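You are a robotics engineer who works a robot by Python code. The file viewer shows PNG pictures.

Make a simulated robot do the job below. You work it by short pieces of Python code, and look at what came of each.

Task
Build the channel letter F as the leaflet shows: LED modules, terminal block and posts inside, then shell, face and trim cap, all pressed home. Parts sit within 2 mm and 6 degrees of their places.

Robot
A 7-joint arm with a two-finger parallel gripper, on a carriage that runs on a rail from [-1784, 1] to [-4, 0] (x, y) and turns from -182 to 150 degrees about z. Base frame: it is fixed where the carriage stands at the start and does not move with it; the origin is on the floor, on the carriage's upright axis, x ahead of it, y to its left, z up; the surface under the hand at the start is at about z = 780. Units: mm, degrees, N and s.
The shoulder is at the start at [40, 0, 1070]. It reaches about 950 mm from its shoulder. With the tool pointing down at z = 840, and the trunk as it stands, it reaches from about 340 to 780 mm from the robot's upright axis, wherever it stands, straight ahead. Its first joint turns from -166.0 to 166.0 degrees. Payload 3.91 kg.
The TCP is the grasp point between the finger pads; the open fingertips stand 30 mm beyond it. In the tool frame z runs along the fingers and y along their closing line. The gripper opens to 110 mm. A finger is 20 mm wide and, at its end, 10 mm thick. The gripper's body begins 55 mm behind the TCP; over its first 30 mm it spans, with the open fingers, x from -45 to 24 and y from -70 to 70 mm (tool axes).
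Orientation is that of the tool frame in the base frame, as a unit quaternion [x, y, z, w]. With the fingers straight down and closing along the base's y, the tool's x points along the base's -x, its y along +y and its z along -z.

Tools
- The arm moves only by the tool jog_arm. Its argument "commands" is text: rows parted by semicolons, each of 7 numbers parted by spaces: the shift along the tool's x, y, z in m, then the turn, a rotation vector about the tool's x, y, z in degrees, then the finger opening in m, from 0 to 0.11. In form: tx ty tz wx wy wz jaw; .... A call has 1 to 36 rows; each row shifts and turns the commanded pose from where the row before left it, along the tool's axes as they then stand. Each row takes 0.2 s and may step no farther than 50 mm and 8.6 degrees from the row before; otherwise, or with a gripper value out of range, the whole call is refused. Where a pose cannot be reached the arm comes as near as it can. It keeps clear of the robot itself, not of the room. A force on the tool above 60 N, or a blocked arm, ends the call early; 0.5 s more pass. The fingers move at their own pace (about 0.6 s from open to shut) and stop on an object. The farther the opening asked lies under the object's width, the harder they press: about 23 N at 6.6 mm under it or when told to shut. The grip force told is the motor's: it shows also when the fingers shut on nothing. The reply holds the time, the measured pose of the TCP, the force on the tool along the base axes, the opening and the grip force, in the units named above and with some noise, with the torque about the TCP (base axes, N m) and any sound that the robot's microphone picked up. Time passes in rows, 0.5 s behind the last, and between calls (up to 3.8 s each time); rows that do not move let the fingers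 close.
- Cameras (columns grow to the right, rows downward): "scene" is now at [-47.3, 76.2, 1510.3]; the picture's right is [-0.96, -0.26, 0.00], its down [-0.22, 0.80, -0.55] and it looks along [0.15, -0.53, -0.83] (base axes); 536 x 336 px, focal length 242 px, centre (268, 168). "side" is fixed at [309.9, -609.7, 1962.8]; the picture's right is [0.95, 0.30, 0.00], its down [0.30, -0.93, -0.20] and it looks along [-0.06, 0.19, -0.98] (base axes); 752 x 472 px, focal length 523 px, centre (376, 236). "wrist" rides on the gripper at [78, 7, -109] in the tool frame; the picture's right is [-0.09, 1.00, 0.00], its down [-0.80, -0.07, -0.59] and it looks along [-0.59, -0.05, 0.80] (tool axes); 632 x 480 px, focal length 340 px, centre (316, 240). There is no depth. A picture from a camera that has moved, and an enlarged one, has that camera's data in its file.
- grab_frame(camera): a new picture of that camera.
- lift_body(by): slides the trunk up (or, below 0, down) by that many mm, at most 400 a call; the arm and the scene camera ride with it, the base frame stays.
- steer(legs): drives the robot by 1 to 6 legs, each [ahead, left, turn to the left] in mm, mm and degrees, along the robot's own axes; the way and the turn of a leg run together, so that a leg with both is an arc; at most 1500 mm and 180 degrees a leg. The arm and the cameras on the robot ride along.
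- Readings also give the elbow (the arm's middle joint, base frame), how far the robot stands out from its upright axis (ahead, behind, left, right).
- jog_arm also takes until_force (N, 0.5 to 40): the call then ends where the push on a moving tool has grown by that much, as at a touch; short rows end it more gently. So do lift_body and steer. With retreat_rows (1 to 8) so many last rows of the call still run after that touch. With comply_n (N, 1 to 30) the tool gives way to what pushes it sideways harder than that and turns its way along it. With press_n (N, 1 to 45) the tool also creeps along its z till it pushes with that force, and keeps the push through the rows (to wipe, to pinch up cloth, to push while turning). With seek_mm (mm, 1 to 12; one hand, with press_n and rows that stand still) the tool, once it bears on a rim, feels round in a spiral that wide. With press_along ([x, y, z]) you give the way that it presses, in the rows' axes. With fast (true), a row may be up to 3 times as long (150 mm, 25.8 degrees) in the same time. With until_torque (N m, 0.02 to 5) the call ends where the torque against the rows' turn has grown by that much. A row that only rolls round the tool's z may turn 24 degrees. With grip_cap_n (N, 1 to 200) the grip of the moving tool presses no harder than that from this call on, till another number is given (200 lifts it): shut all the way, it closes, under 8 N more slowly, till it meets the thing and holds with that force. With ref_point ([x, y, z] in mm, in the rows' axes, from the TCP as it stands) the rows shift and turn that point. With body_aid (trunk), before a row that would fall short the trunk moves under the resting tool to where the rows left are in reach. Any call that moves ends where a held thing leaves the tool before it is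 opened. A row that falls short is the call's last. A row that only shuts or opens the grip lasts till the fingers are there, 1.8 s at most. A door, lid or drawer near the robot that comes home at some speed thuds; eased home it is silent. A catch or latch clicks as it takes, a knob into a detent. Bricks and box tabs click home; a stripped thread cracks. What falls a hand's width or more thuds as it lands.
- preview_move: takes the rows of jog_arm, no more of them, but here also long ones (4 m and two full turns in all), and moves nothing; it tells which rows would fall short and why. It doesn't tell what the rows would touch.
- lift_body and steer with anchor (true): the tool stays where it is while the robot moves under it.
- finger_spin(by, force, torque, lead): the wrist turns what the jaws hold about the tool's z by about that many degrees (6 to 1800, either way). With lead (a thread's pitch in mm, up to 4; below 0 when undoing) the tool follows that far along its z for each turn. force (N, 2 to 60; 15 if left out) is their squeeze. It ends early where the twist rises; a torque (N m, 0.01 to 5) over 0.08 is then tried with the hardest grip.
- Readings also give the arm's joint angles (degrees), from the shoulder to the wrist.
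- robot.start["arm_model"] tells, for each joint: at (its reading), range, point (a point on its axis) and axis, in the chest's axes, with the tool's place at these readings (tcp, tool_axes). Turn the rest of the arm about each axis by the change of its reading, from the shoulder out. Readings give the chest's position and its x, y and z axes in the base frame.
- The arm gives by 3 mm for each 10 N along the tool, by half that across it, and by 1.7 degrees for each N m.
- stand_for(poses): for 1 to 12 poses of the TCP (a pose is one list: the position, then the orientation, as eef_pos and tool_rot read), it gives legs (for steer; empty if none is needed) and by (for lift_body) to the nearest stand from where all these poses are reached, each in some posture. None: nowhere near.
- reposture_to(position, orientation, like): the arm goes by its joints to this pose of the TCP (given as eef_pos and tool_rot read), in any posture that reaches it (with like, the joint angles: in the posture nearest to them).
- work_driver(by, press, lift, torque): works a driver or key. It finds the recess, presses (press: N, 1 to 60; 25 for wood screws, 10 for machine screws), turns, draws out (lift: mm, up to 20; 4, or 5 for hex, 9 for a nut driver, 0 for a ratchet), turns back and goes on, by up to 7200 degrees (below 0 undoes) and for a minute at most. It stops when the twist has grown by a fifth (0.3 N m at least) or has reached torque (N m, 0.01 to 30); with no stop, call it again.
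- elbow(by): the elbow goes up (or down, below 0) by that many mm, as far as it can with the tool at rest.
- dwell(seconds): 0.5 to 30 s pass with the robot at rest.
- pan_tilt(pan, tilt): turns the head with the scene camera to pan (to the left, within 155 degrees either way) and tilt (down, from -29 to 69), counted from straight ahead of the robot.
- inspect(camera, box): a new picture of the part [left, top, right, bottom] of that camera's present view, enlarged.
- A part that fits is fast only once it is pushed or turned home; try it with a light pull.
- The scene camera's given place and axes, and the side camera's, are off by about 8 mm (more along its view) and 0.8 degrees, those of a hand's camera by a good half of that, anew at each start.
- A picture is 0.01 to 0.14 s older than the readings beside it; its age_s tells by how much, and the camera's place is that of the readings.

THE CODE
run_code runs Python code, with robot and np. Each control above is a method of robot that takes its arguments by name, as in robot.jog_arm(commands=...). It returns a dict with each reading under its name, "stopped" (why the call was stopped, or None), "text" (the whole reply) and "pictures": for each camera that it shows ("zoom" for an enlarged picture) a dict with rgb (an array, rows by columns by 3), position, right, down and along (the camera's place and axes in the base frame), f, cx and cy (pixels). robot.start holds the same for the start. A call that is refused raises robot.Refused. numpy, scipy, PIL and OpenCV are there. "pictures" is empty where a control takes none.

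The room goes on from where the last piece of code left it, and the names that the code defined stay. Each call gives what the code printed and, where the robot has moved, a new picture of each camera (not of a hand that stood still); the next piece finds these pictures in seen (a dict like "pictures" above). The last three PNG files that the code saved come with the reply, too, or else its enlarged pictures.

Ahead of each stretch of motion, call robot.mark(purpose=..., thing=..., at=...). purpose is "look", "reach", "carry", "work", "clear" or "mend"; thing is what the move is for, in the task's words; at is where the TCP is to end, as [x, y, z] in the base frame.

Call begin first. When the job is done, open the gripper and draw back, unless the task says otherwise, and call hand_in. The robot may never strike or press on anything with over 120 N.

Request:
begin()

```text
The code runs in /workdir/runs/start0.
time_s: 0.0
eef_pos: [402.0, -401.1, 1132.0]
tool_rot: [0.0, 1.0, 0.0, 0.0]
contact_force: [0.2, -0.6, -0.2]
wrist_torque: [-0.04, 0.0, -0.02]
opening: 110.1
gripper_force: 0.0
joint angles: [50.7, 23.2, 3.9, 83.6, -1.6, 73.3, -46.7]
elbow: [158.6, -140.4, 1403.9]
trunk travel left (down, up): [-515.0, 75.0]
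robot x, y, heading: [0.1, 0.6, 0.3]
stands out: [457.0, 1994.0, 220.0, 471.0]
chest position: [-0.7, -0.2, 1070.9]
chest axes: [[1.0, 0.0, 0.0], [0.0, 1.0, 0.0], [0.0, 0.0, 1.0]]
head pan, tilt: [-74.7, 56.4]
at 0 s; pictures: scene, wrist, side
```

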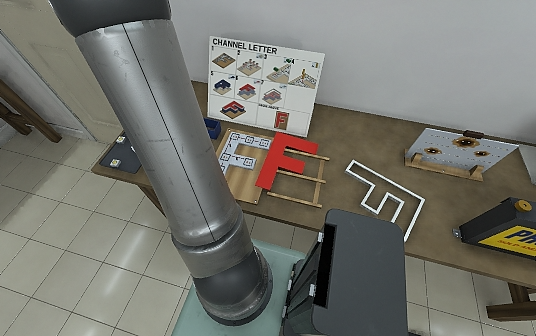

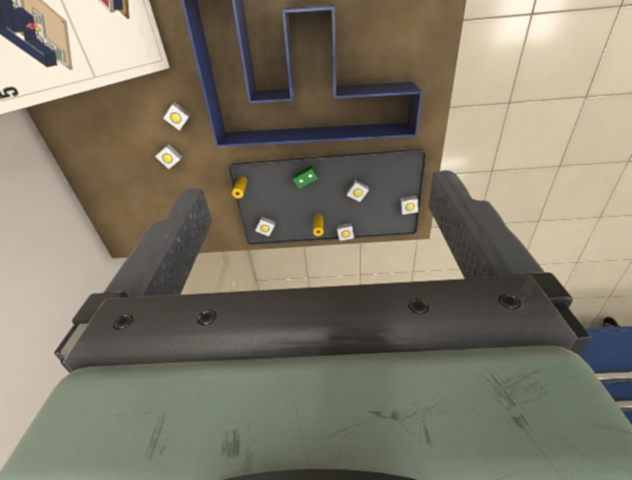

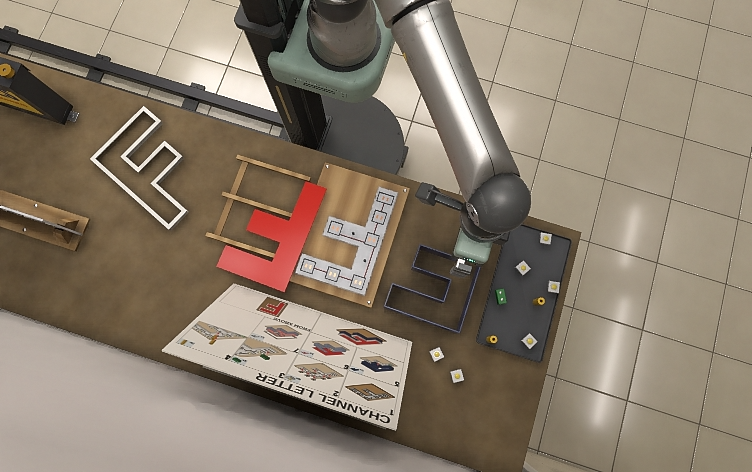

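```python
print(robot.start.keys())
print(robot.start['arm_model'])
r=robot.inspect(camera='scene', box=[200,30,330,140])
print(r['text'])
r=robot.inspect(camera='side', box=[155,275,420,435])
r=robot.inspect(camera='side', box=[280,155,420,315])
```

```text
dict_keys(['stopped', 'text', 'time_s', 'eef_pos', 'tool_rot', 'contact_force', 'wrist_torque', 'opening', 'gripper_force', 'joint angles', 'elbow', 'trunk travel left (down, up)', 'robot x, y, heading', 'stands out', 'chest position', 'chest axes', 'head pan, tilt', 'pictures', 'arm_model'])
{'at': [50.73, 23.19, 3.88, 83.57, -1.57, 73.29, -46.72], 'range': [[-164.0, 164.0], [-84.0, 118.0], [-147.0, 147.0], [2.0, 147.0], [-164.0, 164.0], [-115.0, 115.0], [-172.0, 172.0]], 'point': [[40.0, 0.0, -160.0], [40.0, 0.0, 0.0], [68.4, -34.7, 104.8], [158.6, -141.0, 334.5], [241.0, -230.0, 337.6], [401.8, -400.6, 267.2], [401.8, -400.6, 197.2]], 'axis': [[0.0, 0.0, -1.0], [0.7741, 0.633, 0.0], [0.2492, -0.3048, 0.9192], [0.733, 0.6797, 0.0266], [0.6568, -0.6971, -0.2873], [0.7279, 0.6857, 0.0004], [0.0004, 0.0001, -1.0]], 'slides': [False, False, False, False, False, False, False], 'tcp': [401.9, -400.6, 62.2], 'tool_axes': [[-1.0, -0.0002, -0.0004], [-0.0002, 1.0, 0.0001], [0.0004, 0.0001, -1.0]]}
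3.06 times; it has an f, cx and cy of its own
at 0 s; pictures: 002_zoom.png, 003_zoom.png, 004_zoom.png
```

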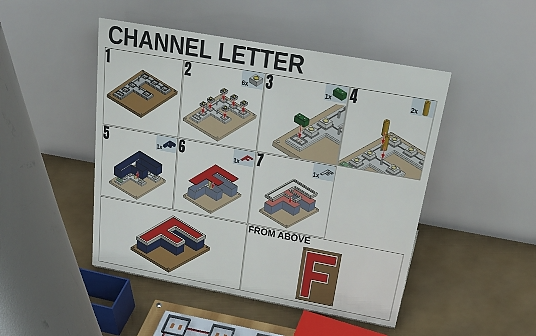

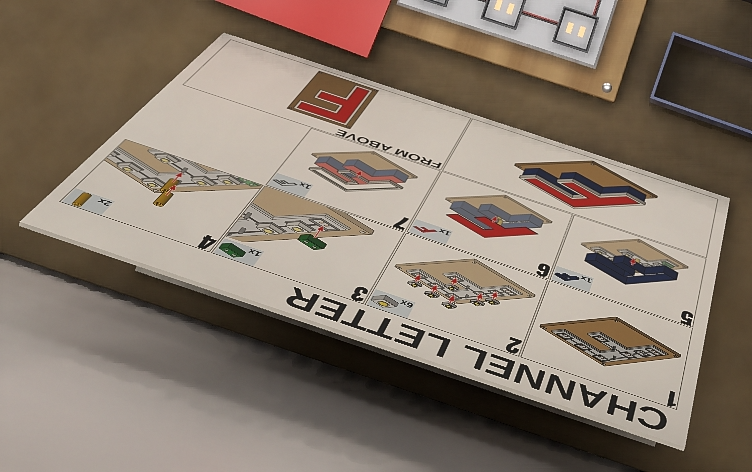

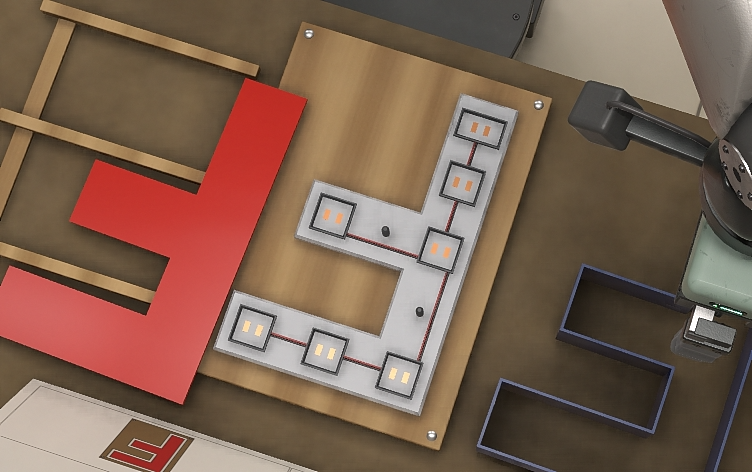

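```python
from PIL import Image
import cv2
def save(name, rgb, s=1):
    im=Image.fromarray(np.asarray(rgb).astype(np.uint8))
    if s!=1: im=im.resize((int(im.width*s),int(im.height*s)),Image.LANCZOS)
    im.save(name)
def zoom(cam,box):
    return robot.inspect(camera=cam,box=[int(v) for v in box])['pictures']['zoom']
a=zoom('scene',[205,42,275,86]); save('a.png',a['rgb'],2)
a=zoom('scene',[258,48,328,92]); save('b.png',a['rgb'],2)
a=zoom('scene',[205,68,295,125]); save('c.png',a['rgb'],2)
print({k:v for k,v in a.items() if k!='rgb'})
```

```text
{'position': array([ -47.3,   76.2, 1510.3]), 'right': array([-0.9644, -0.2643,  0.    ]), 'down': array([-0.2201,  0.803 , -0.5538]), 'along': array([ 0.1464, -0.5341, -0.8326]), 'f': 1425.5, 'cx': 374.1, 'cy': 589.5, 'age_s': 0.021}
at 0 s; pictures: a.png, b.png, c.png
```

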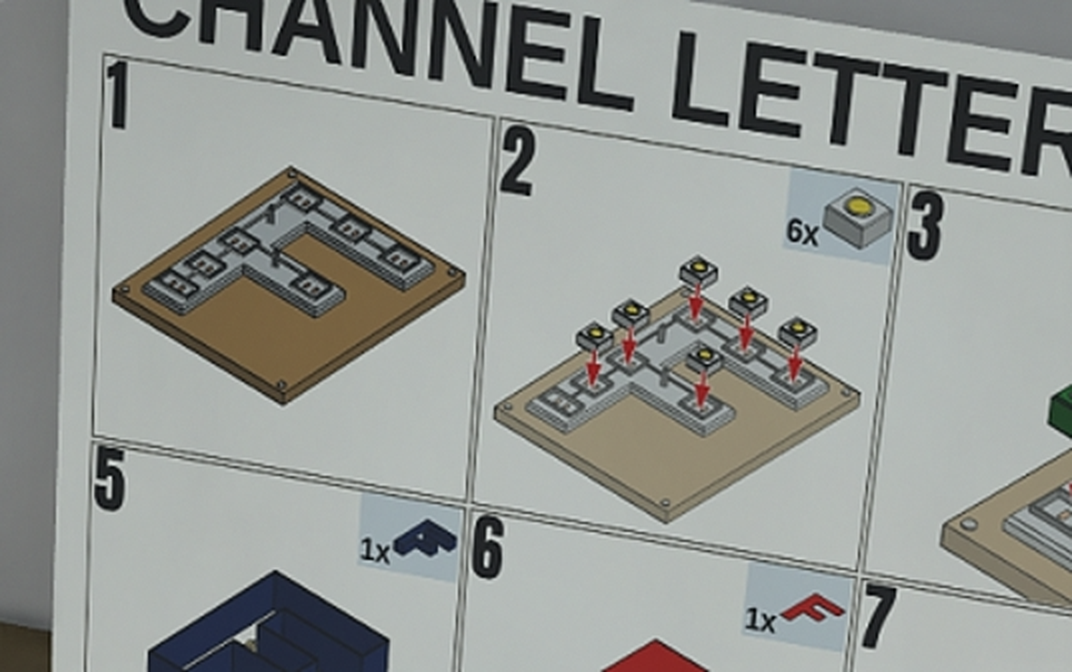

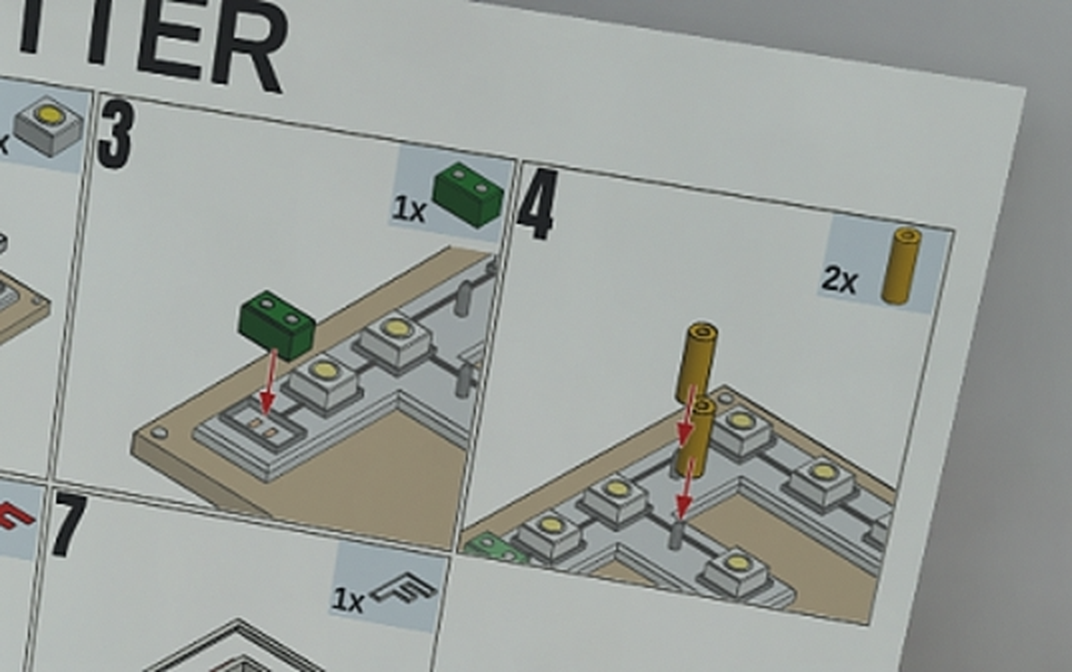

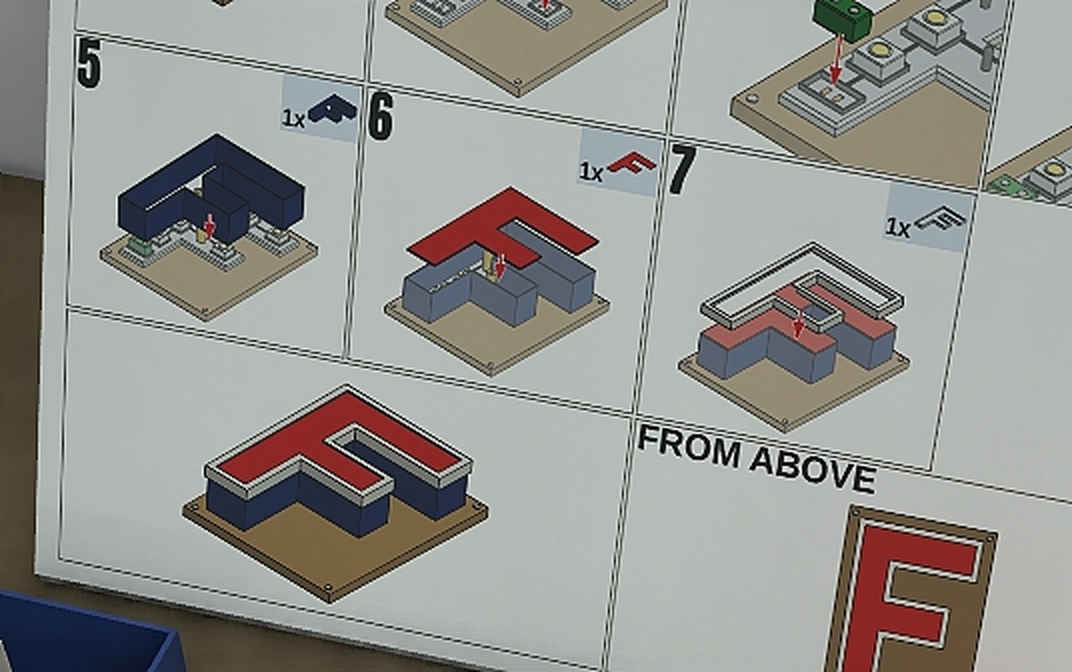

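```python
a=zoom('side',[420,215,600,395]); save('a.png',a['rgb'],1.5)
a=zoom('wrist',[150,90,440,260]); save('b.png',a['rgb'],1.7)
a=zoom('side',[75,90,340,300]); save('c.png',a['rgb'],1.5)
for k,p in robot.start['pictures'].items(): print(k,{kk:v for kk,v in p.items() if kk!='rgb'})
```

```text
scene {'position': array([ -47.3,   76.2, 1510.3]), 'right': array([-0.9644, -0.2643,  0.    ]), 'down': array([-0.2201,  0.803 , -0.5538]), 'along': array([ 0.1464, -0.5341, -0.8326]), 'f': 241.8, 'cx': 268.0, 'cy': 168.0, 'age_s': 0.021}
wrist {'position': array([ 323.3, -393.2, 1240.6]), 'right': array([ 8.780e-02,  9.961e-01, -7.000e-04]), 'down': array([ 0.8002, -0.07  ,  0.5955]), 'along': array([ 0.5931, -0.0528, -0.8034]), 'f': 339.7, 'cx': 316.0, 'cy': 240.0, 'age_s': 0.021}
side {'position': array([ 309.9, -609.7, 1962.8]), 'right': array([0.9531, 0.3027, 0.    ]), 'down': array([ 0.2967, -0.9341, -0.1985]), 'along': array([-0.0601,  0.1892, -0.9801]), 'f': 522.9, 'cx': 376.0, 'cy': 236.0, 'age_s': 0.047}
at 0 s; pictures: a.png, b.png, c.png
```

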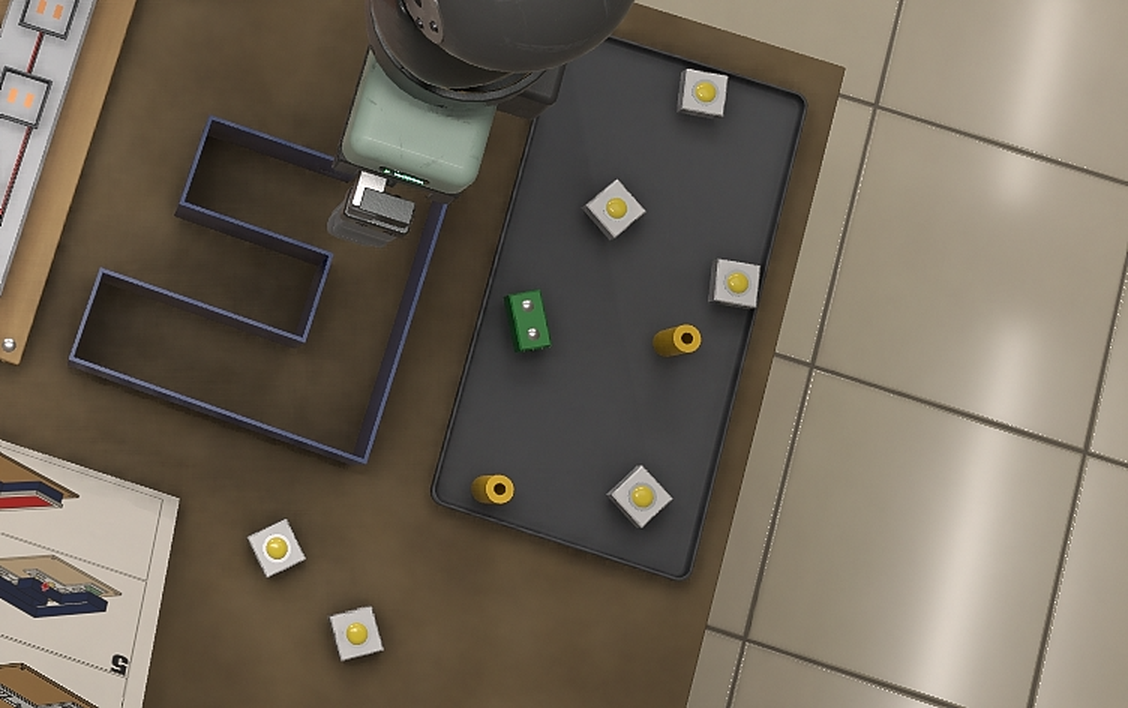

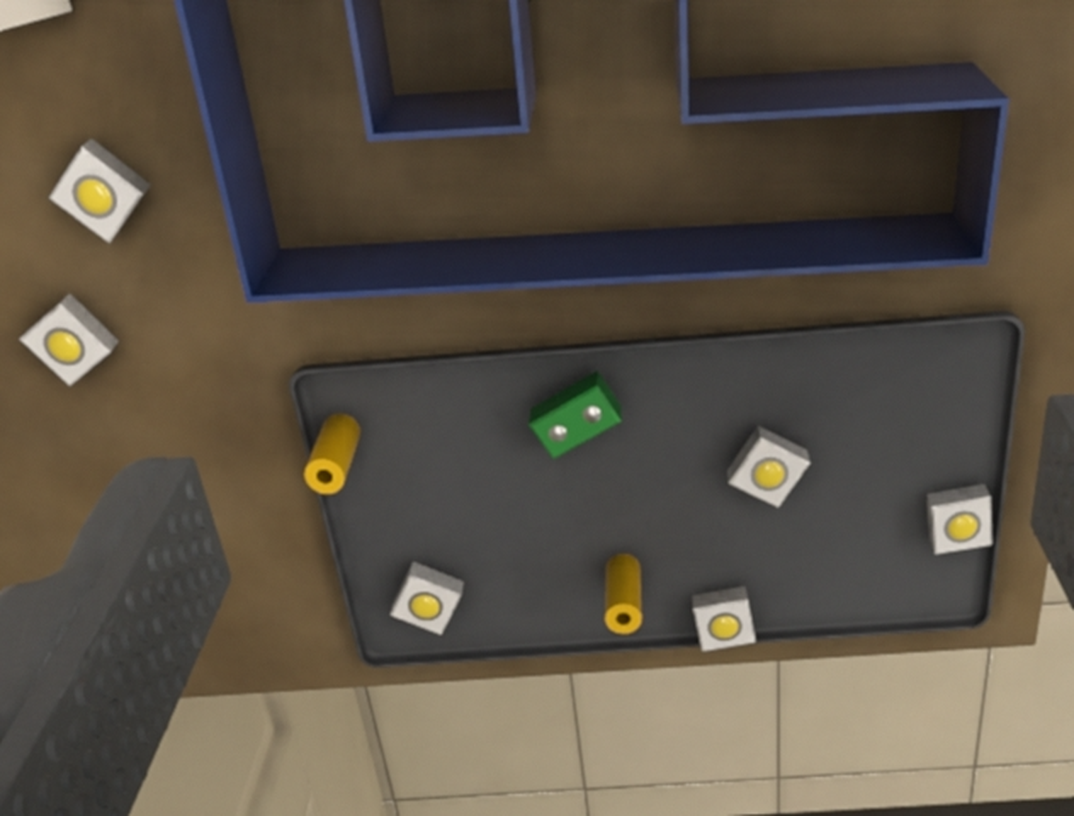

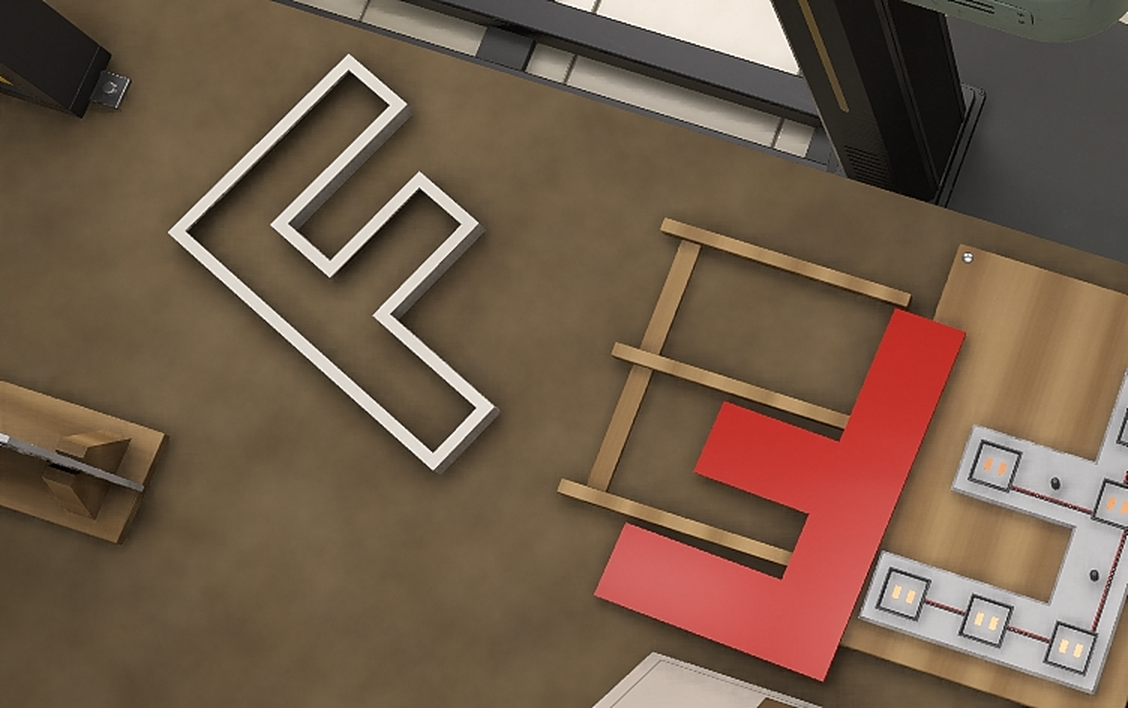

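```python
a=zoom('scene',[210,120,340,215]); save('a.png',a['rgb'],2)
a=zoom('scene',[335,150,440,250]); save('b.png',a['rgb'],2)
a=zoom('scene',[245,125,335,185]); save('c.png',a['rgb'],2)
```

```text
at 0 s; pictures: a.png, b.png, c.png
```

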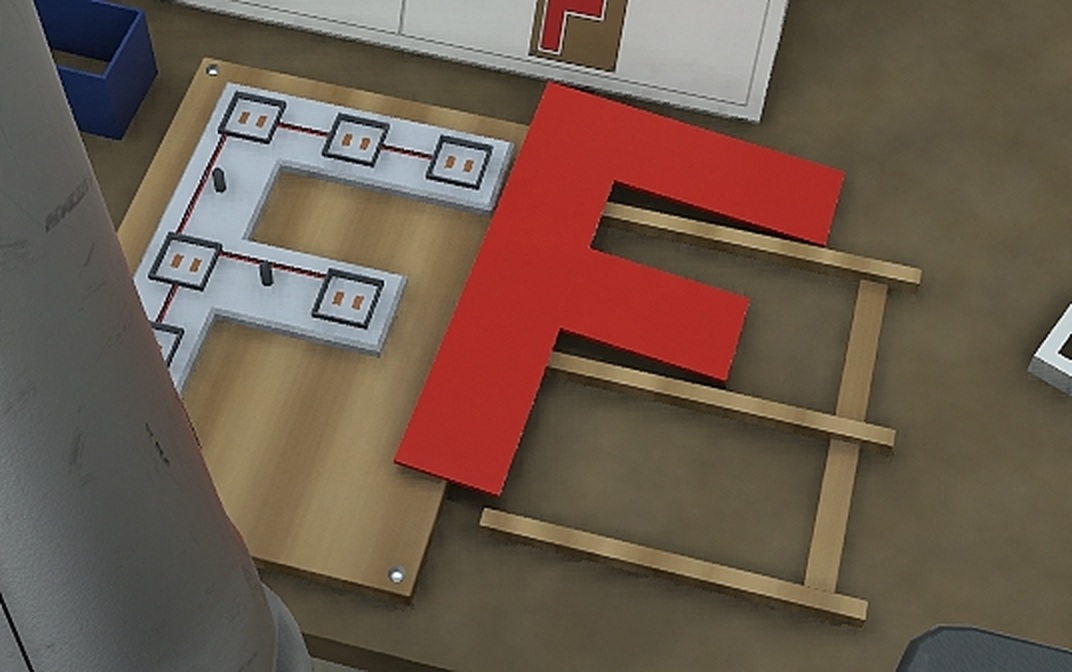

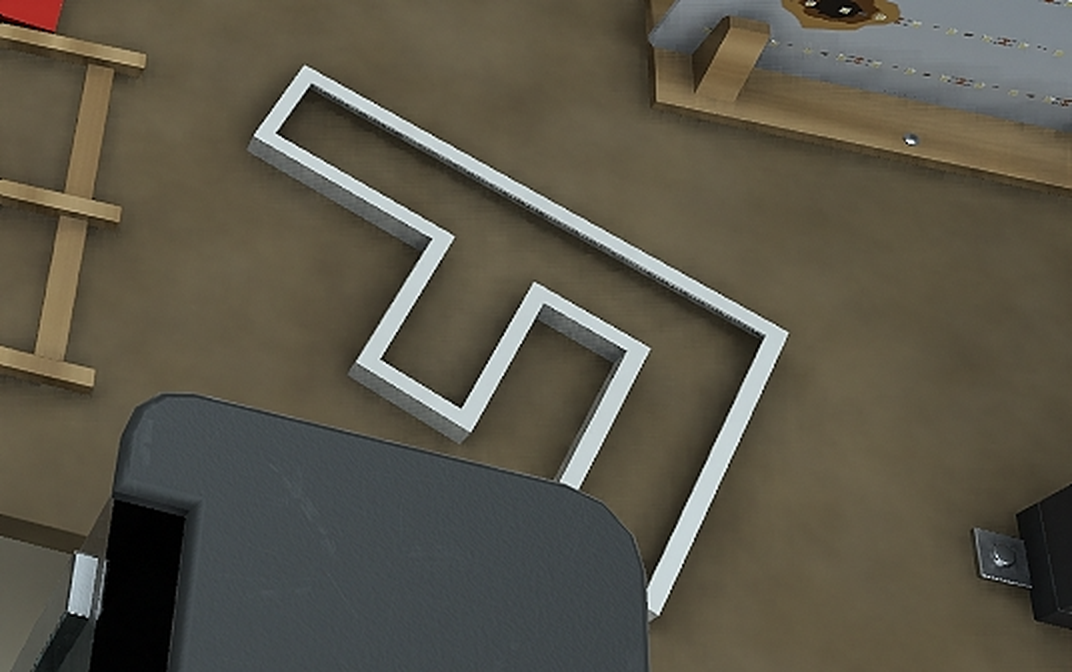

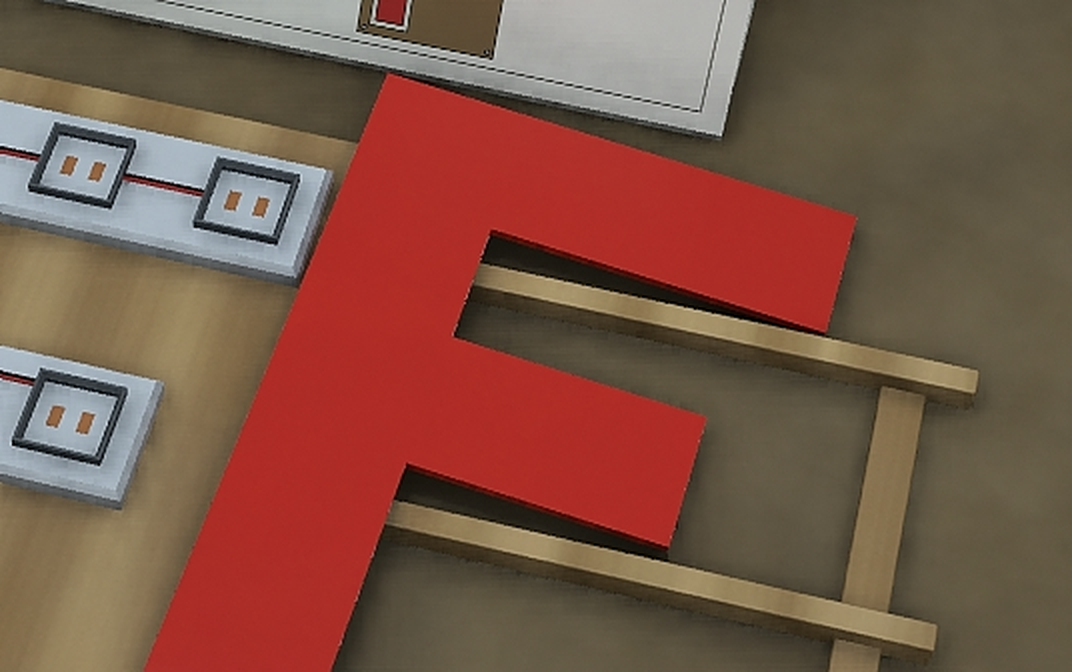

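```python
import time, pickle
from scipy.spatial.transform import Rotation as Rot
from scipy.optimize import least_squares
np.set_printoptions(precision=2,suppress=True,linewidth=150)
def camR(p):
    R=np.array([p['right'],p['down'],p['along']],float).T
    u,s,vt=np.linalg.svd(R); return u@vt
def ray(p,u,v):
    d=camR(p)@np.array([(u-p['cx'])/p['f'],(v-p['cy'])/p['f'],1.0]); return np.array(p['position'],float),d/np.linalg.norm(d)
def onz(p,u,v,z):
    o,d=ray(p,u,v); return o+d*(z-o[2])/d[2]
def proj(p,X):
    q=(np.asarray(X,float)-p['position'])@camR(p)
    return np.stack([p['cx']+p['f']*q[...,0]/q[...,2],p['cy']+p['f']*q[...,1]/q[...,2]],-1)
def tri(rays):
    A=np.zeros((3,3));b=np.zeros(3)
    for o,d in rays:
        M=np.eye(3)-np.outer(d,d);A+=M;b+=M@o
    X=np.linalg.solve(A,b)
    return X,[float(np.linalg.norm(np.cross(X-o,d))) for o,d in rays]
t=time.time()
sa=zoom('scene',[210,120,340,215]); sc=zoom('side',[75,90,340,300]); sb=zoom('side',[280,155,420,315]); sd=zoom('scene',[335,150,440,250])
print(time.time()-t, sa['rgb'].shape, sc['rgb'].shape)
pairs={'face TL':((549,83),(825,681)),'face TR':((844,172),(595,594)),'face TR2':((827,244),(626,522)),'face in1':((613,182),(783,579)),'face in2':((591,248),(808,514)),
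'face mid1':((750,297),(695,470)),'face mid2':((727,379),(724,402)),'face in3':((560,329),(841,442)),'face b1':((499,494),(896,309)),'face b2':((395,460),(965,333)),
'rack1':((921,270),(560,479)),'rack3':((868,601),(666,218)),'screw':((396,575),(968,257)),
'seat':((348,298),(995,466)),'seat2':((459,162),(903,593)),'seat3':((356,140),(986,620)),'seat4':((252,117),(1070,647))}
for k,(a,b) in pairs.items():
    X,e=tri([ray(sa,a[0]/2,a[1]/2),ray(sc,b[0]/1.5,b[1]/1.5)]); print(k,X,np.round(e,1))
pairs={'cap1':((305,66),(437,470)),'cap2':((254,134),(494,408)),'cap3':((789,333),(168,233)),'cap4':((534,282),(330,277))}
for k,(a,b) in pairs.items():
    X,e=tri([ray(sd,a[0]/2,a[1]/2),ray(sc,b[0]/1.5,b[1]/1.5)]); print(k,X,np.round(e,1))
se=zoom('side',[420,215,600,395]); wa=zoom('wrist',[150,90,440,260])
pairs={'led1':((277,548),(95,196)),'led2':((357,634),(64,346)),'led3':((642,496),(425,606)),'led4':((616,208),(770,473)),'led5':((737,283),(725,626)),'led6':((705,91),(962,526)),
'post1':((499,489),(325,476)),'post2':((687,338),(623,618)),'tb1':((527,305),(593,413)),'tb2':((533,334),(559,433)),'shellTL':((367,463),(248,301)),'shellin':((333,253),(528,133)),'shellin2':((305,342),(369,140))}
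for k,(a,b) in pairs.items():
    X,e=tri([ray(se,a[0]/1.5,a[1]/1.5),ray(wa,b[0]/1.7,b[1]/1.7)]); print(k,X,np.round(e,1))
```

```text
1.6470539569854736 (336, 536, 3) (472, 752, 3)
face TL [  86.9  -565.09  789.6 ] [5. 5.]
face TR [ -83.79 -556.67  776.2 ] [5.2 5.2]
face TR2 [ -81.95 -504.05  776.82] [4.5 4.5]
face in1 [  36.37 -508.72  785.33] [5.3 5.3]
face in2 [  37.49 -461.62  785.98] [5.3 5.3]
face mid1 [ -48.52 -456.03  780.79] [4.5 4.5]
face mid2 [ -46.68 -404.43  778.8 ] [4.7 4.7]
face in3 [  41.38 -407.49  785.19] [4.8 4.8]
face b1 [  46.37 -306.39  786.23] [4.8 4.8]
face b2 [  98.72 -309.02  790.52] [5.2 5.2]
rack1 [-131.41 -490.99  788.5 ] [4.5 4.5]
rack3 [-130.19 -294.51  789.63] [2.6 2.6]
screw [  81.66 -253.98  783.29] [5.3 5.3]
seat [ 148.96 -392.3   793.33] [5.5 5.5]
seat2 [ 118.35 -493.58  793.79] [5.8 5.8]
seat3 [ 176.87 -493.78  793.5 ] [5.8 5.8]
seat4 [ 236.27 -493.68  794.59] [6.3 6.3]
cap1 [-216.75 -510.45  783.01] [3.6 3.6]
cap2 [-194.59 -457.77  783.65] [4.6 4.6]
cap3 [-461.68 -409.63  781.63] [3.9 3.9]
cap4 [-339.26 -405.    783.14] [4.3 4.3]
led1 [ 446.82 -594.49  774.23] [0.3 0.3]
led2 [ 502.55 -626.13  773.38] [0.5 0.5]
led3 [ 634.32 -505.31  778.24] [1. 1.]
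led4 [ 579.43 -351.12  779.8 ] [0.8 0.8]
led5 [ 657.16 -372.08  777.68] [1.1 1.1]
led6 [ 612.01 -269.24  779.85] [1.7 1.7]
post1 [ 551.25 -527.31  805.18] [0.2 0.2]
post2 [ 629.59 -416.11  805.19] [1.1 1.1]
tb1 [ 543.88 -421.37  784.24] [0.4 0.4]
tb2 [ 551.7  -436.03  783.37] [0.2 0.2]
shellTL [ 476.7  -536.29  812.78] [0.3 0.3]
shellin [ 427.15 -430.96  818.58] [0.6 0.6]
shellin2 [ 426.19 -482.88  814.  ] [0.2 0.2]
at 0 s; pictures: 017_zoom.png, 018_zoom.png, 019_zoom.png
```

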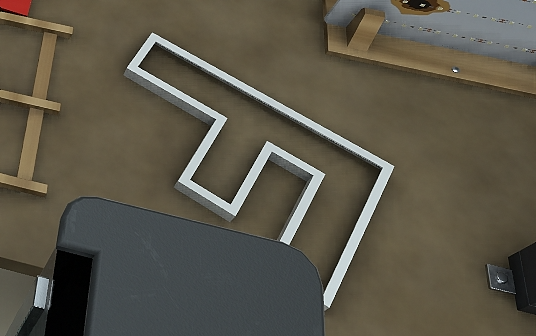

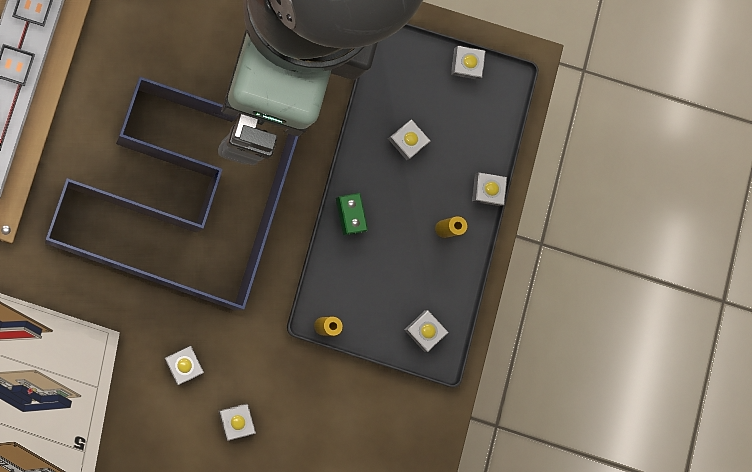

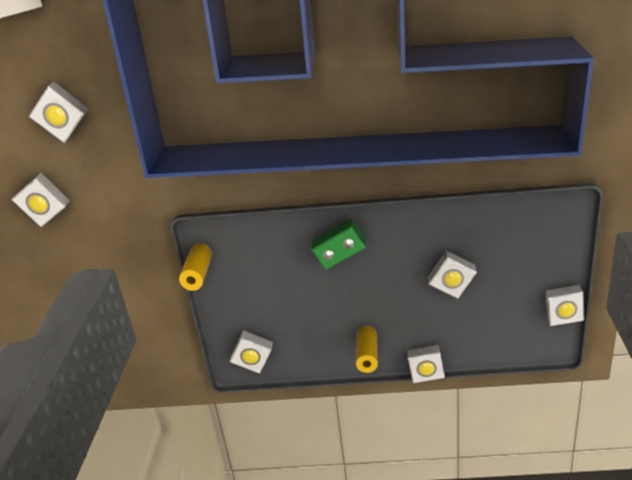

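```python
r=robot.grab_frame(camera='wrist'); print(r.keys(), r['text'])
for i in range(4):
    p=robot.grab_frame(camera='wrist')['pictures']['wrist']; print(p['position'],p['along'].round(4).tolist(),p['right'].round(4).tolist())
def zat(cam,c,s=6):
    W,H={'side':(752,472),'scene':(536,336),'wrist':(632,480)}[cam]
    w,h=W/s,H/s
    l=int(round(min(max(c[0]-w/2,0),W-w))); t=int(round(min(max(c[1]-h/2,0),H-h)))
    return zoom(cam,[l,t,l+int(round(w)),t+int(round(h))])
a=zat('wrist',(172,137)); save('a.png',a['rgb'],1.5); print(a['rgb'].shape,a['f'],a['cx'],a['cy'])
a=zat('side',(365,220)); save('b.png',a['rgb'],1.5); print(a['rgb'].shape,a['f'],a['cx'],a['cy'])
a=zat('scene',(245,152),8); save('c.png',a['rgb'],2); print(a['rgb'].shape,a['f'],a['cx'],a['cy'])
```

```text
dict_keys(['stopped', 'text', 'taken', 'pictures']) taken
[ 323.3 -393.2 1240.6] [0.5931, -0.0528, -0.8034] [0.0878, 0.9961, -0.0007]
[ 323.3 -393.2 1240.6] [0.5931, -0.0528, -0.8034] [0.0878, 0.9961, -0.0007]
[ 323.3 -393.2 1240.6] [0.5931, -0.0528, -0.8034] [0.0878, 0.9961, -0.0007]
[ 323.3 -393.2 1240.6] [0.5931, -0.0528, -0.8034] [0.0878, 0.9961, -0.0007]
(480, 632, 3) 2038.2 1183.0 858.0
(472, 752, 3) 3124.2 444.7 328.6
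(336, 536, 3) 1934.6 448.0 296.0
at 0 s; pictures: a.png, b.png, c.png
```

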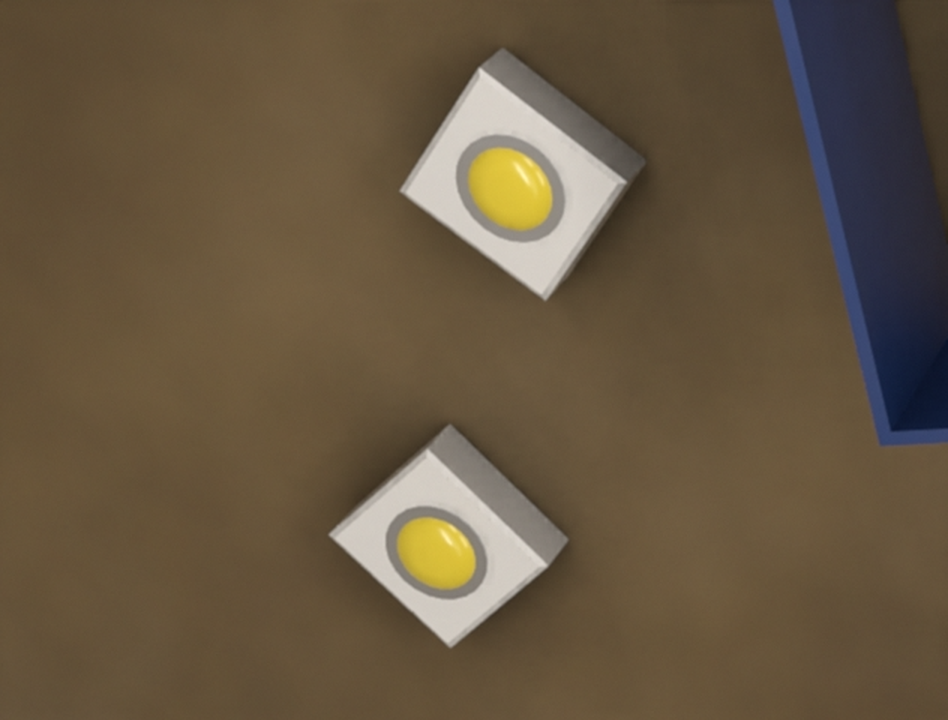

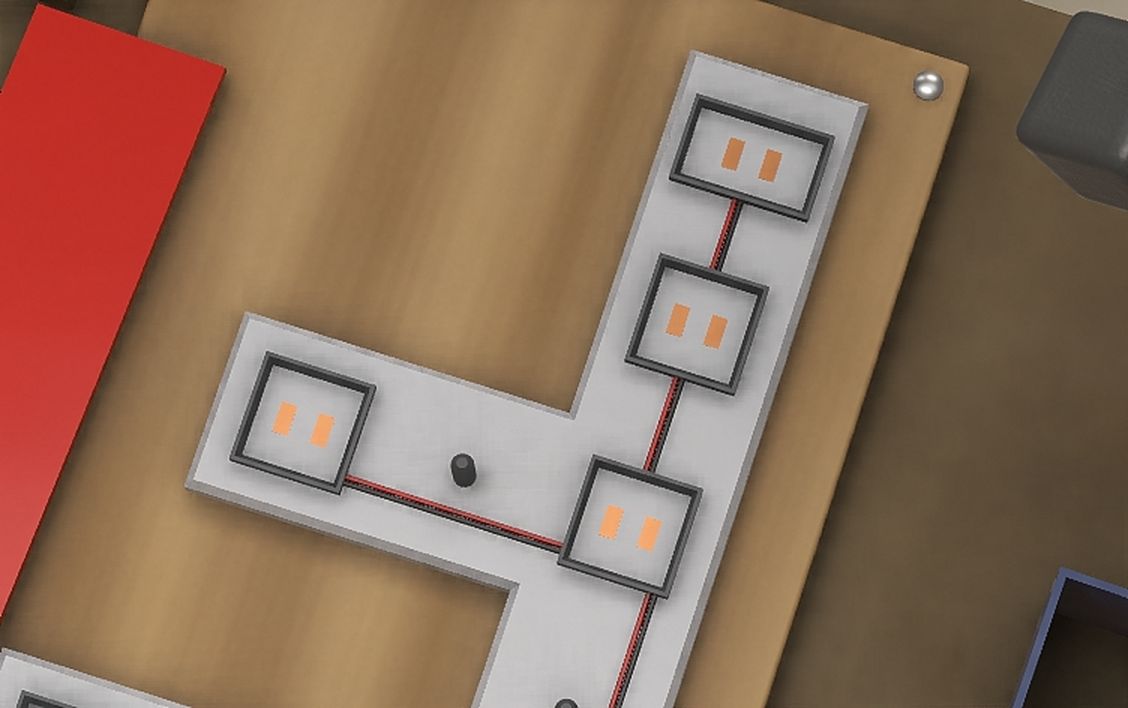

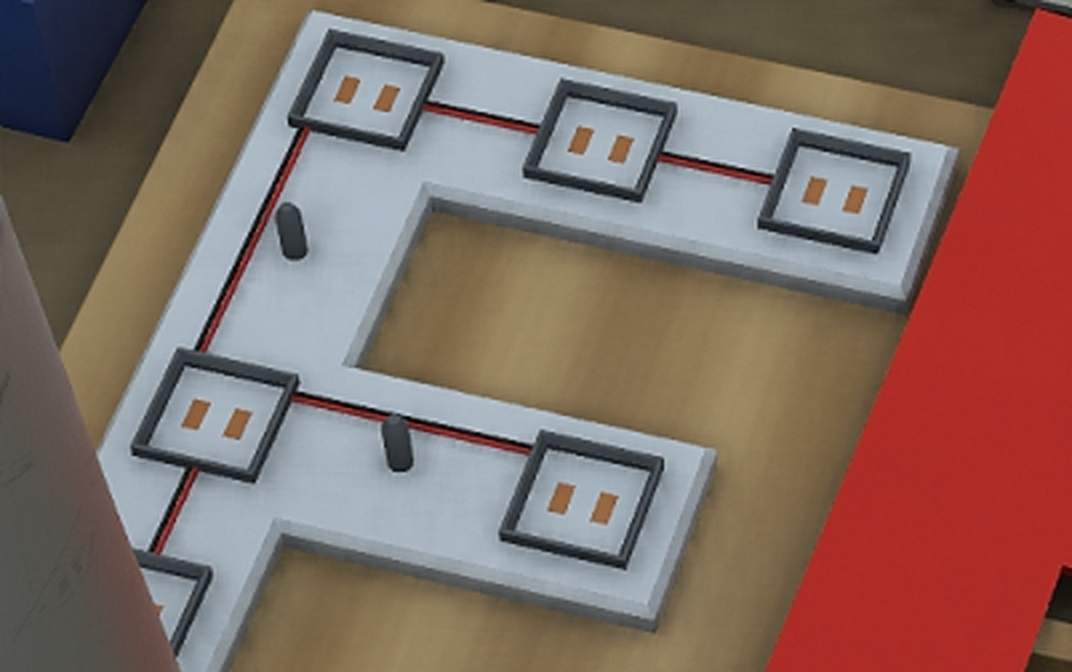

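```python
SZ={'side':(752,472),'scene':(536,336),'wrist':(632,480)}
def mosaic(cam,box=None,s=4):
    W,H=SZ[cam]
    if box is None: box=[0,0,W,H]
    l,t,r_,b=[int(round(v)) for v in box]
    l=max(l,0);t=max(t,0);r_=min(r_,W);b=min(b,H)
    w,h=int(np.ceil(W/s)),int(np.ceil(H/s))
    nx=max(1,int(np.ceil((r_-l-w)/(w-2)))+1); ny=max(1,int(np.ceil((b-t-h)/(h-2)))+1)
    xs=np.round(np.linspace(min(l,W-w),max(r_-w,min(l,W-w)),nx)).astype(int); ys=np.round(np.linspace(min(t,H-h),max(b-h,min(t,H-h)),ny)).astype(int)
    f0=robot.start['pictures'][cam]['f']
    out=np.zeros((int((b-t)*s),int((r_-l)*s),3),np.uint8)
    F=f0*s;CX=(W/2-l)*s;CY=(H/2-t)*s
    for y in ys:
        for x in xs:
            p=zoom(cam,[x,y,x+w,y+h]); k=F/p['f']
            M=np.array([[k,0,k*(0.5-p['cx'])+CX-0.5],[0,k,k*(0.5-p['cy'])+CY-0.5]])
            im=cv2.warpAffine(np.asarray(p['rgb'],np.uint8),M,(out.shape[1],out.shape[0]),flags=cv2.INTER_CUBIC,borderMode=cv2.BORDER_REPLICATE)
            m=cv2.warpAffine(np.ones(p['rgb'].shape[:2],np.uint8),M,(out.shape[1],out.shape[0]),flags=cv2.INTER_NEAREST)>0
            out[m]=im[m]
    q={k:v for k,v in p.items() if k!='rgb'}; q.update(rgb=out,f=F,cx=CX,cy=CY,cam=cam,s=s)
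    return q
t=time.time()
S0=mosaic('side',[70,90,600,400],6); print(time.time()-t)
C0=mosaic('scene',[90,110,440,255],6); print(time.time()-t)
W0=mosaic('wrist',[0,0,632,380],4); print(time.time()-t)
pickle.dump((S0,C0,W0),open('m0.pkl','wb'))
save('a.png',S0['rgb'],0.45);save('b.png',C0['rgb'],0.6);save('c.png',W0['rgb'],0.5)
```

```text
16.120936393737793
21.465412139892578
35.59469795227051
at 0 s; pictures: a.png, b.png, c.png
```

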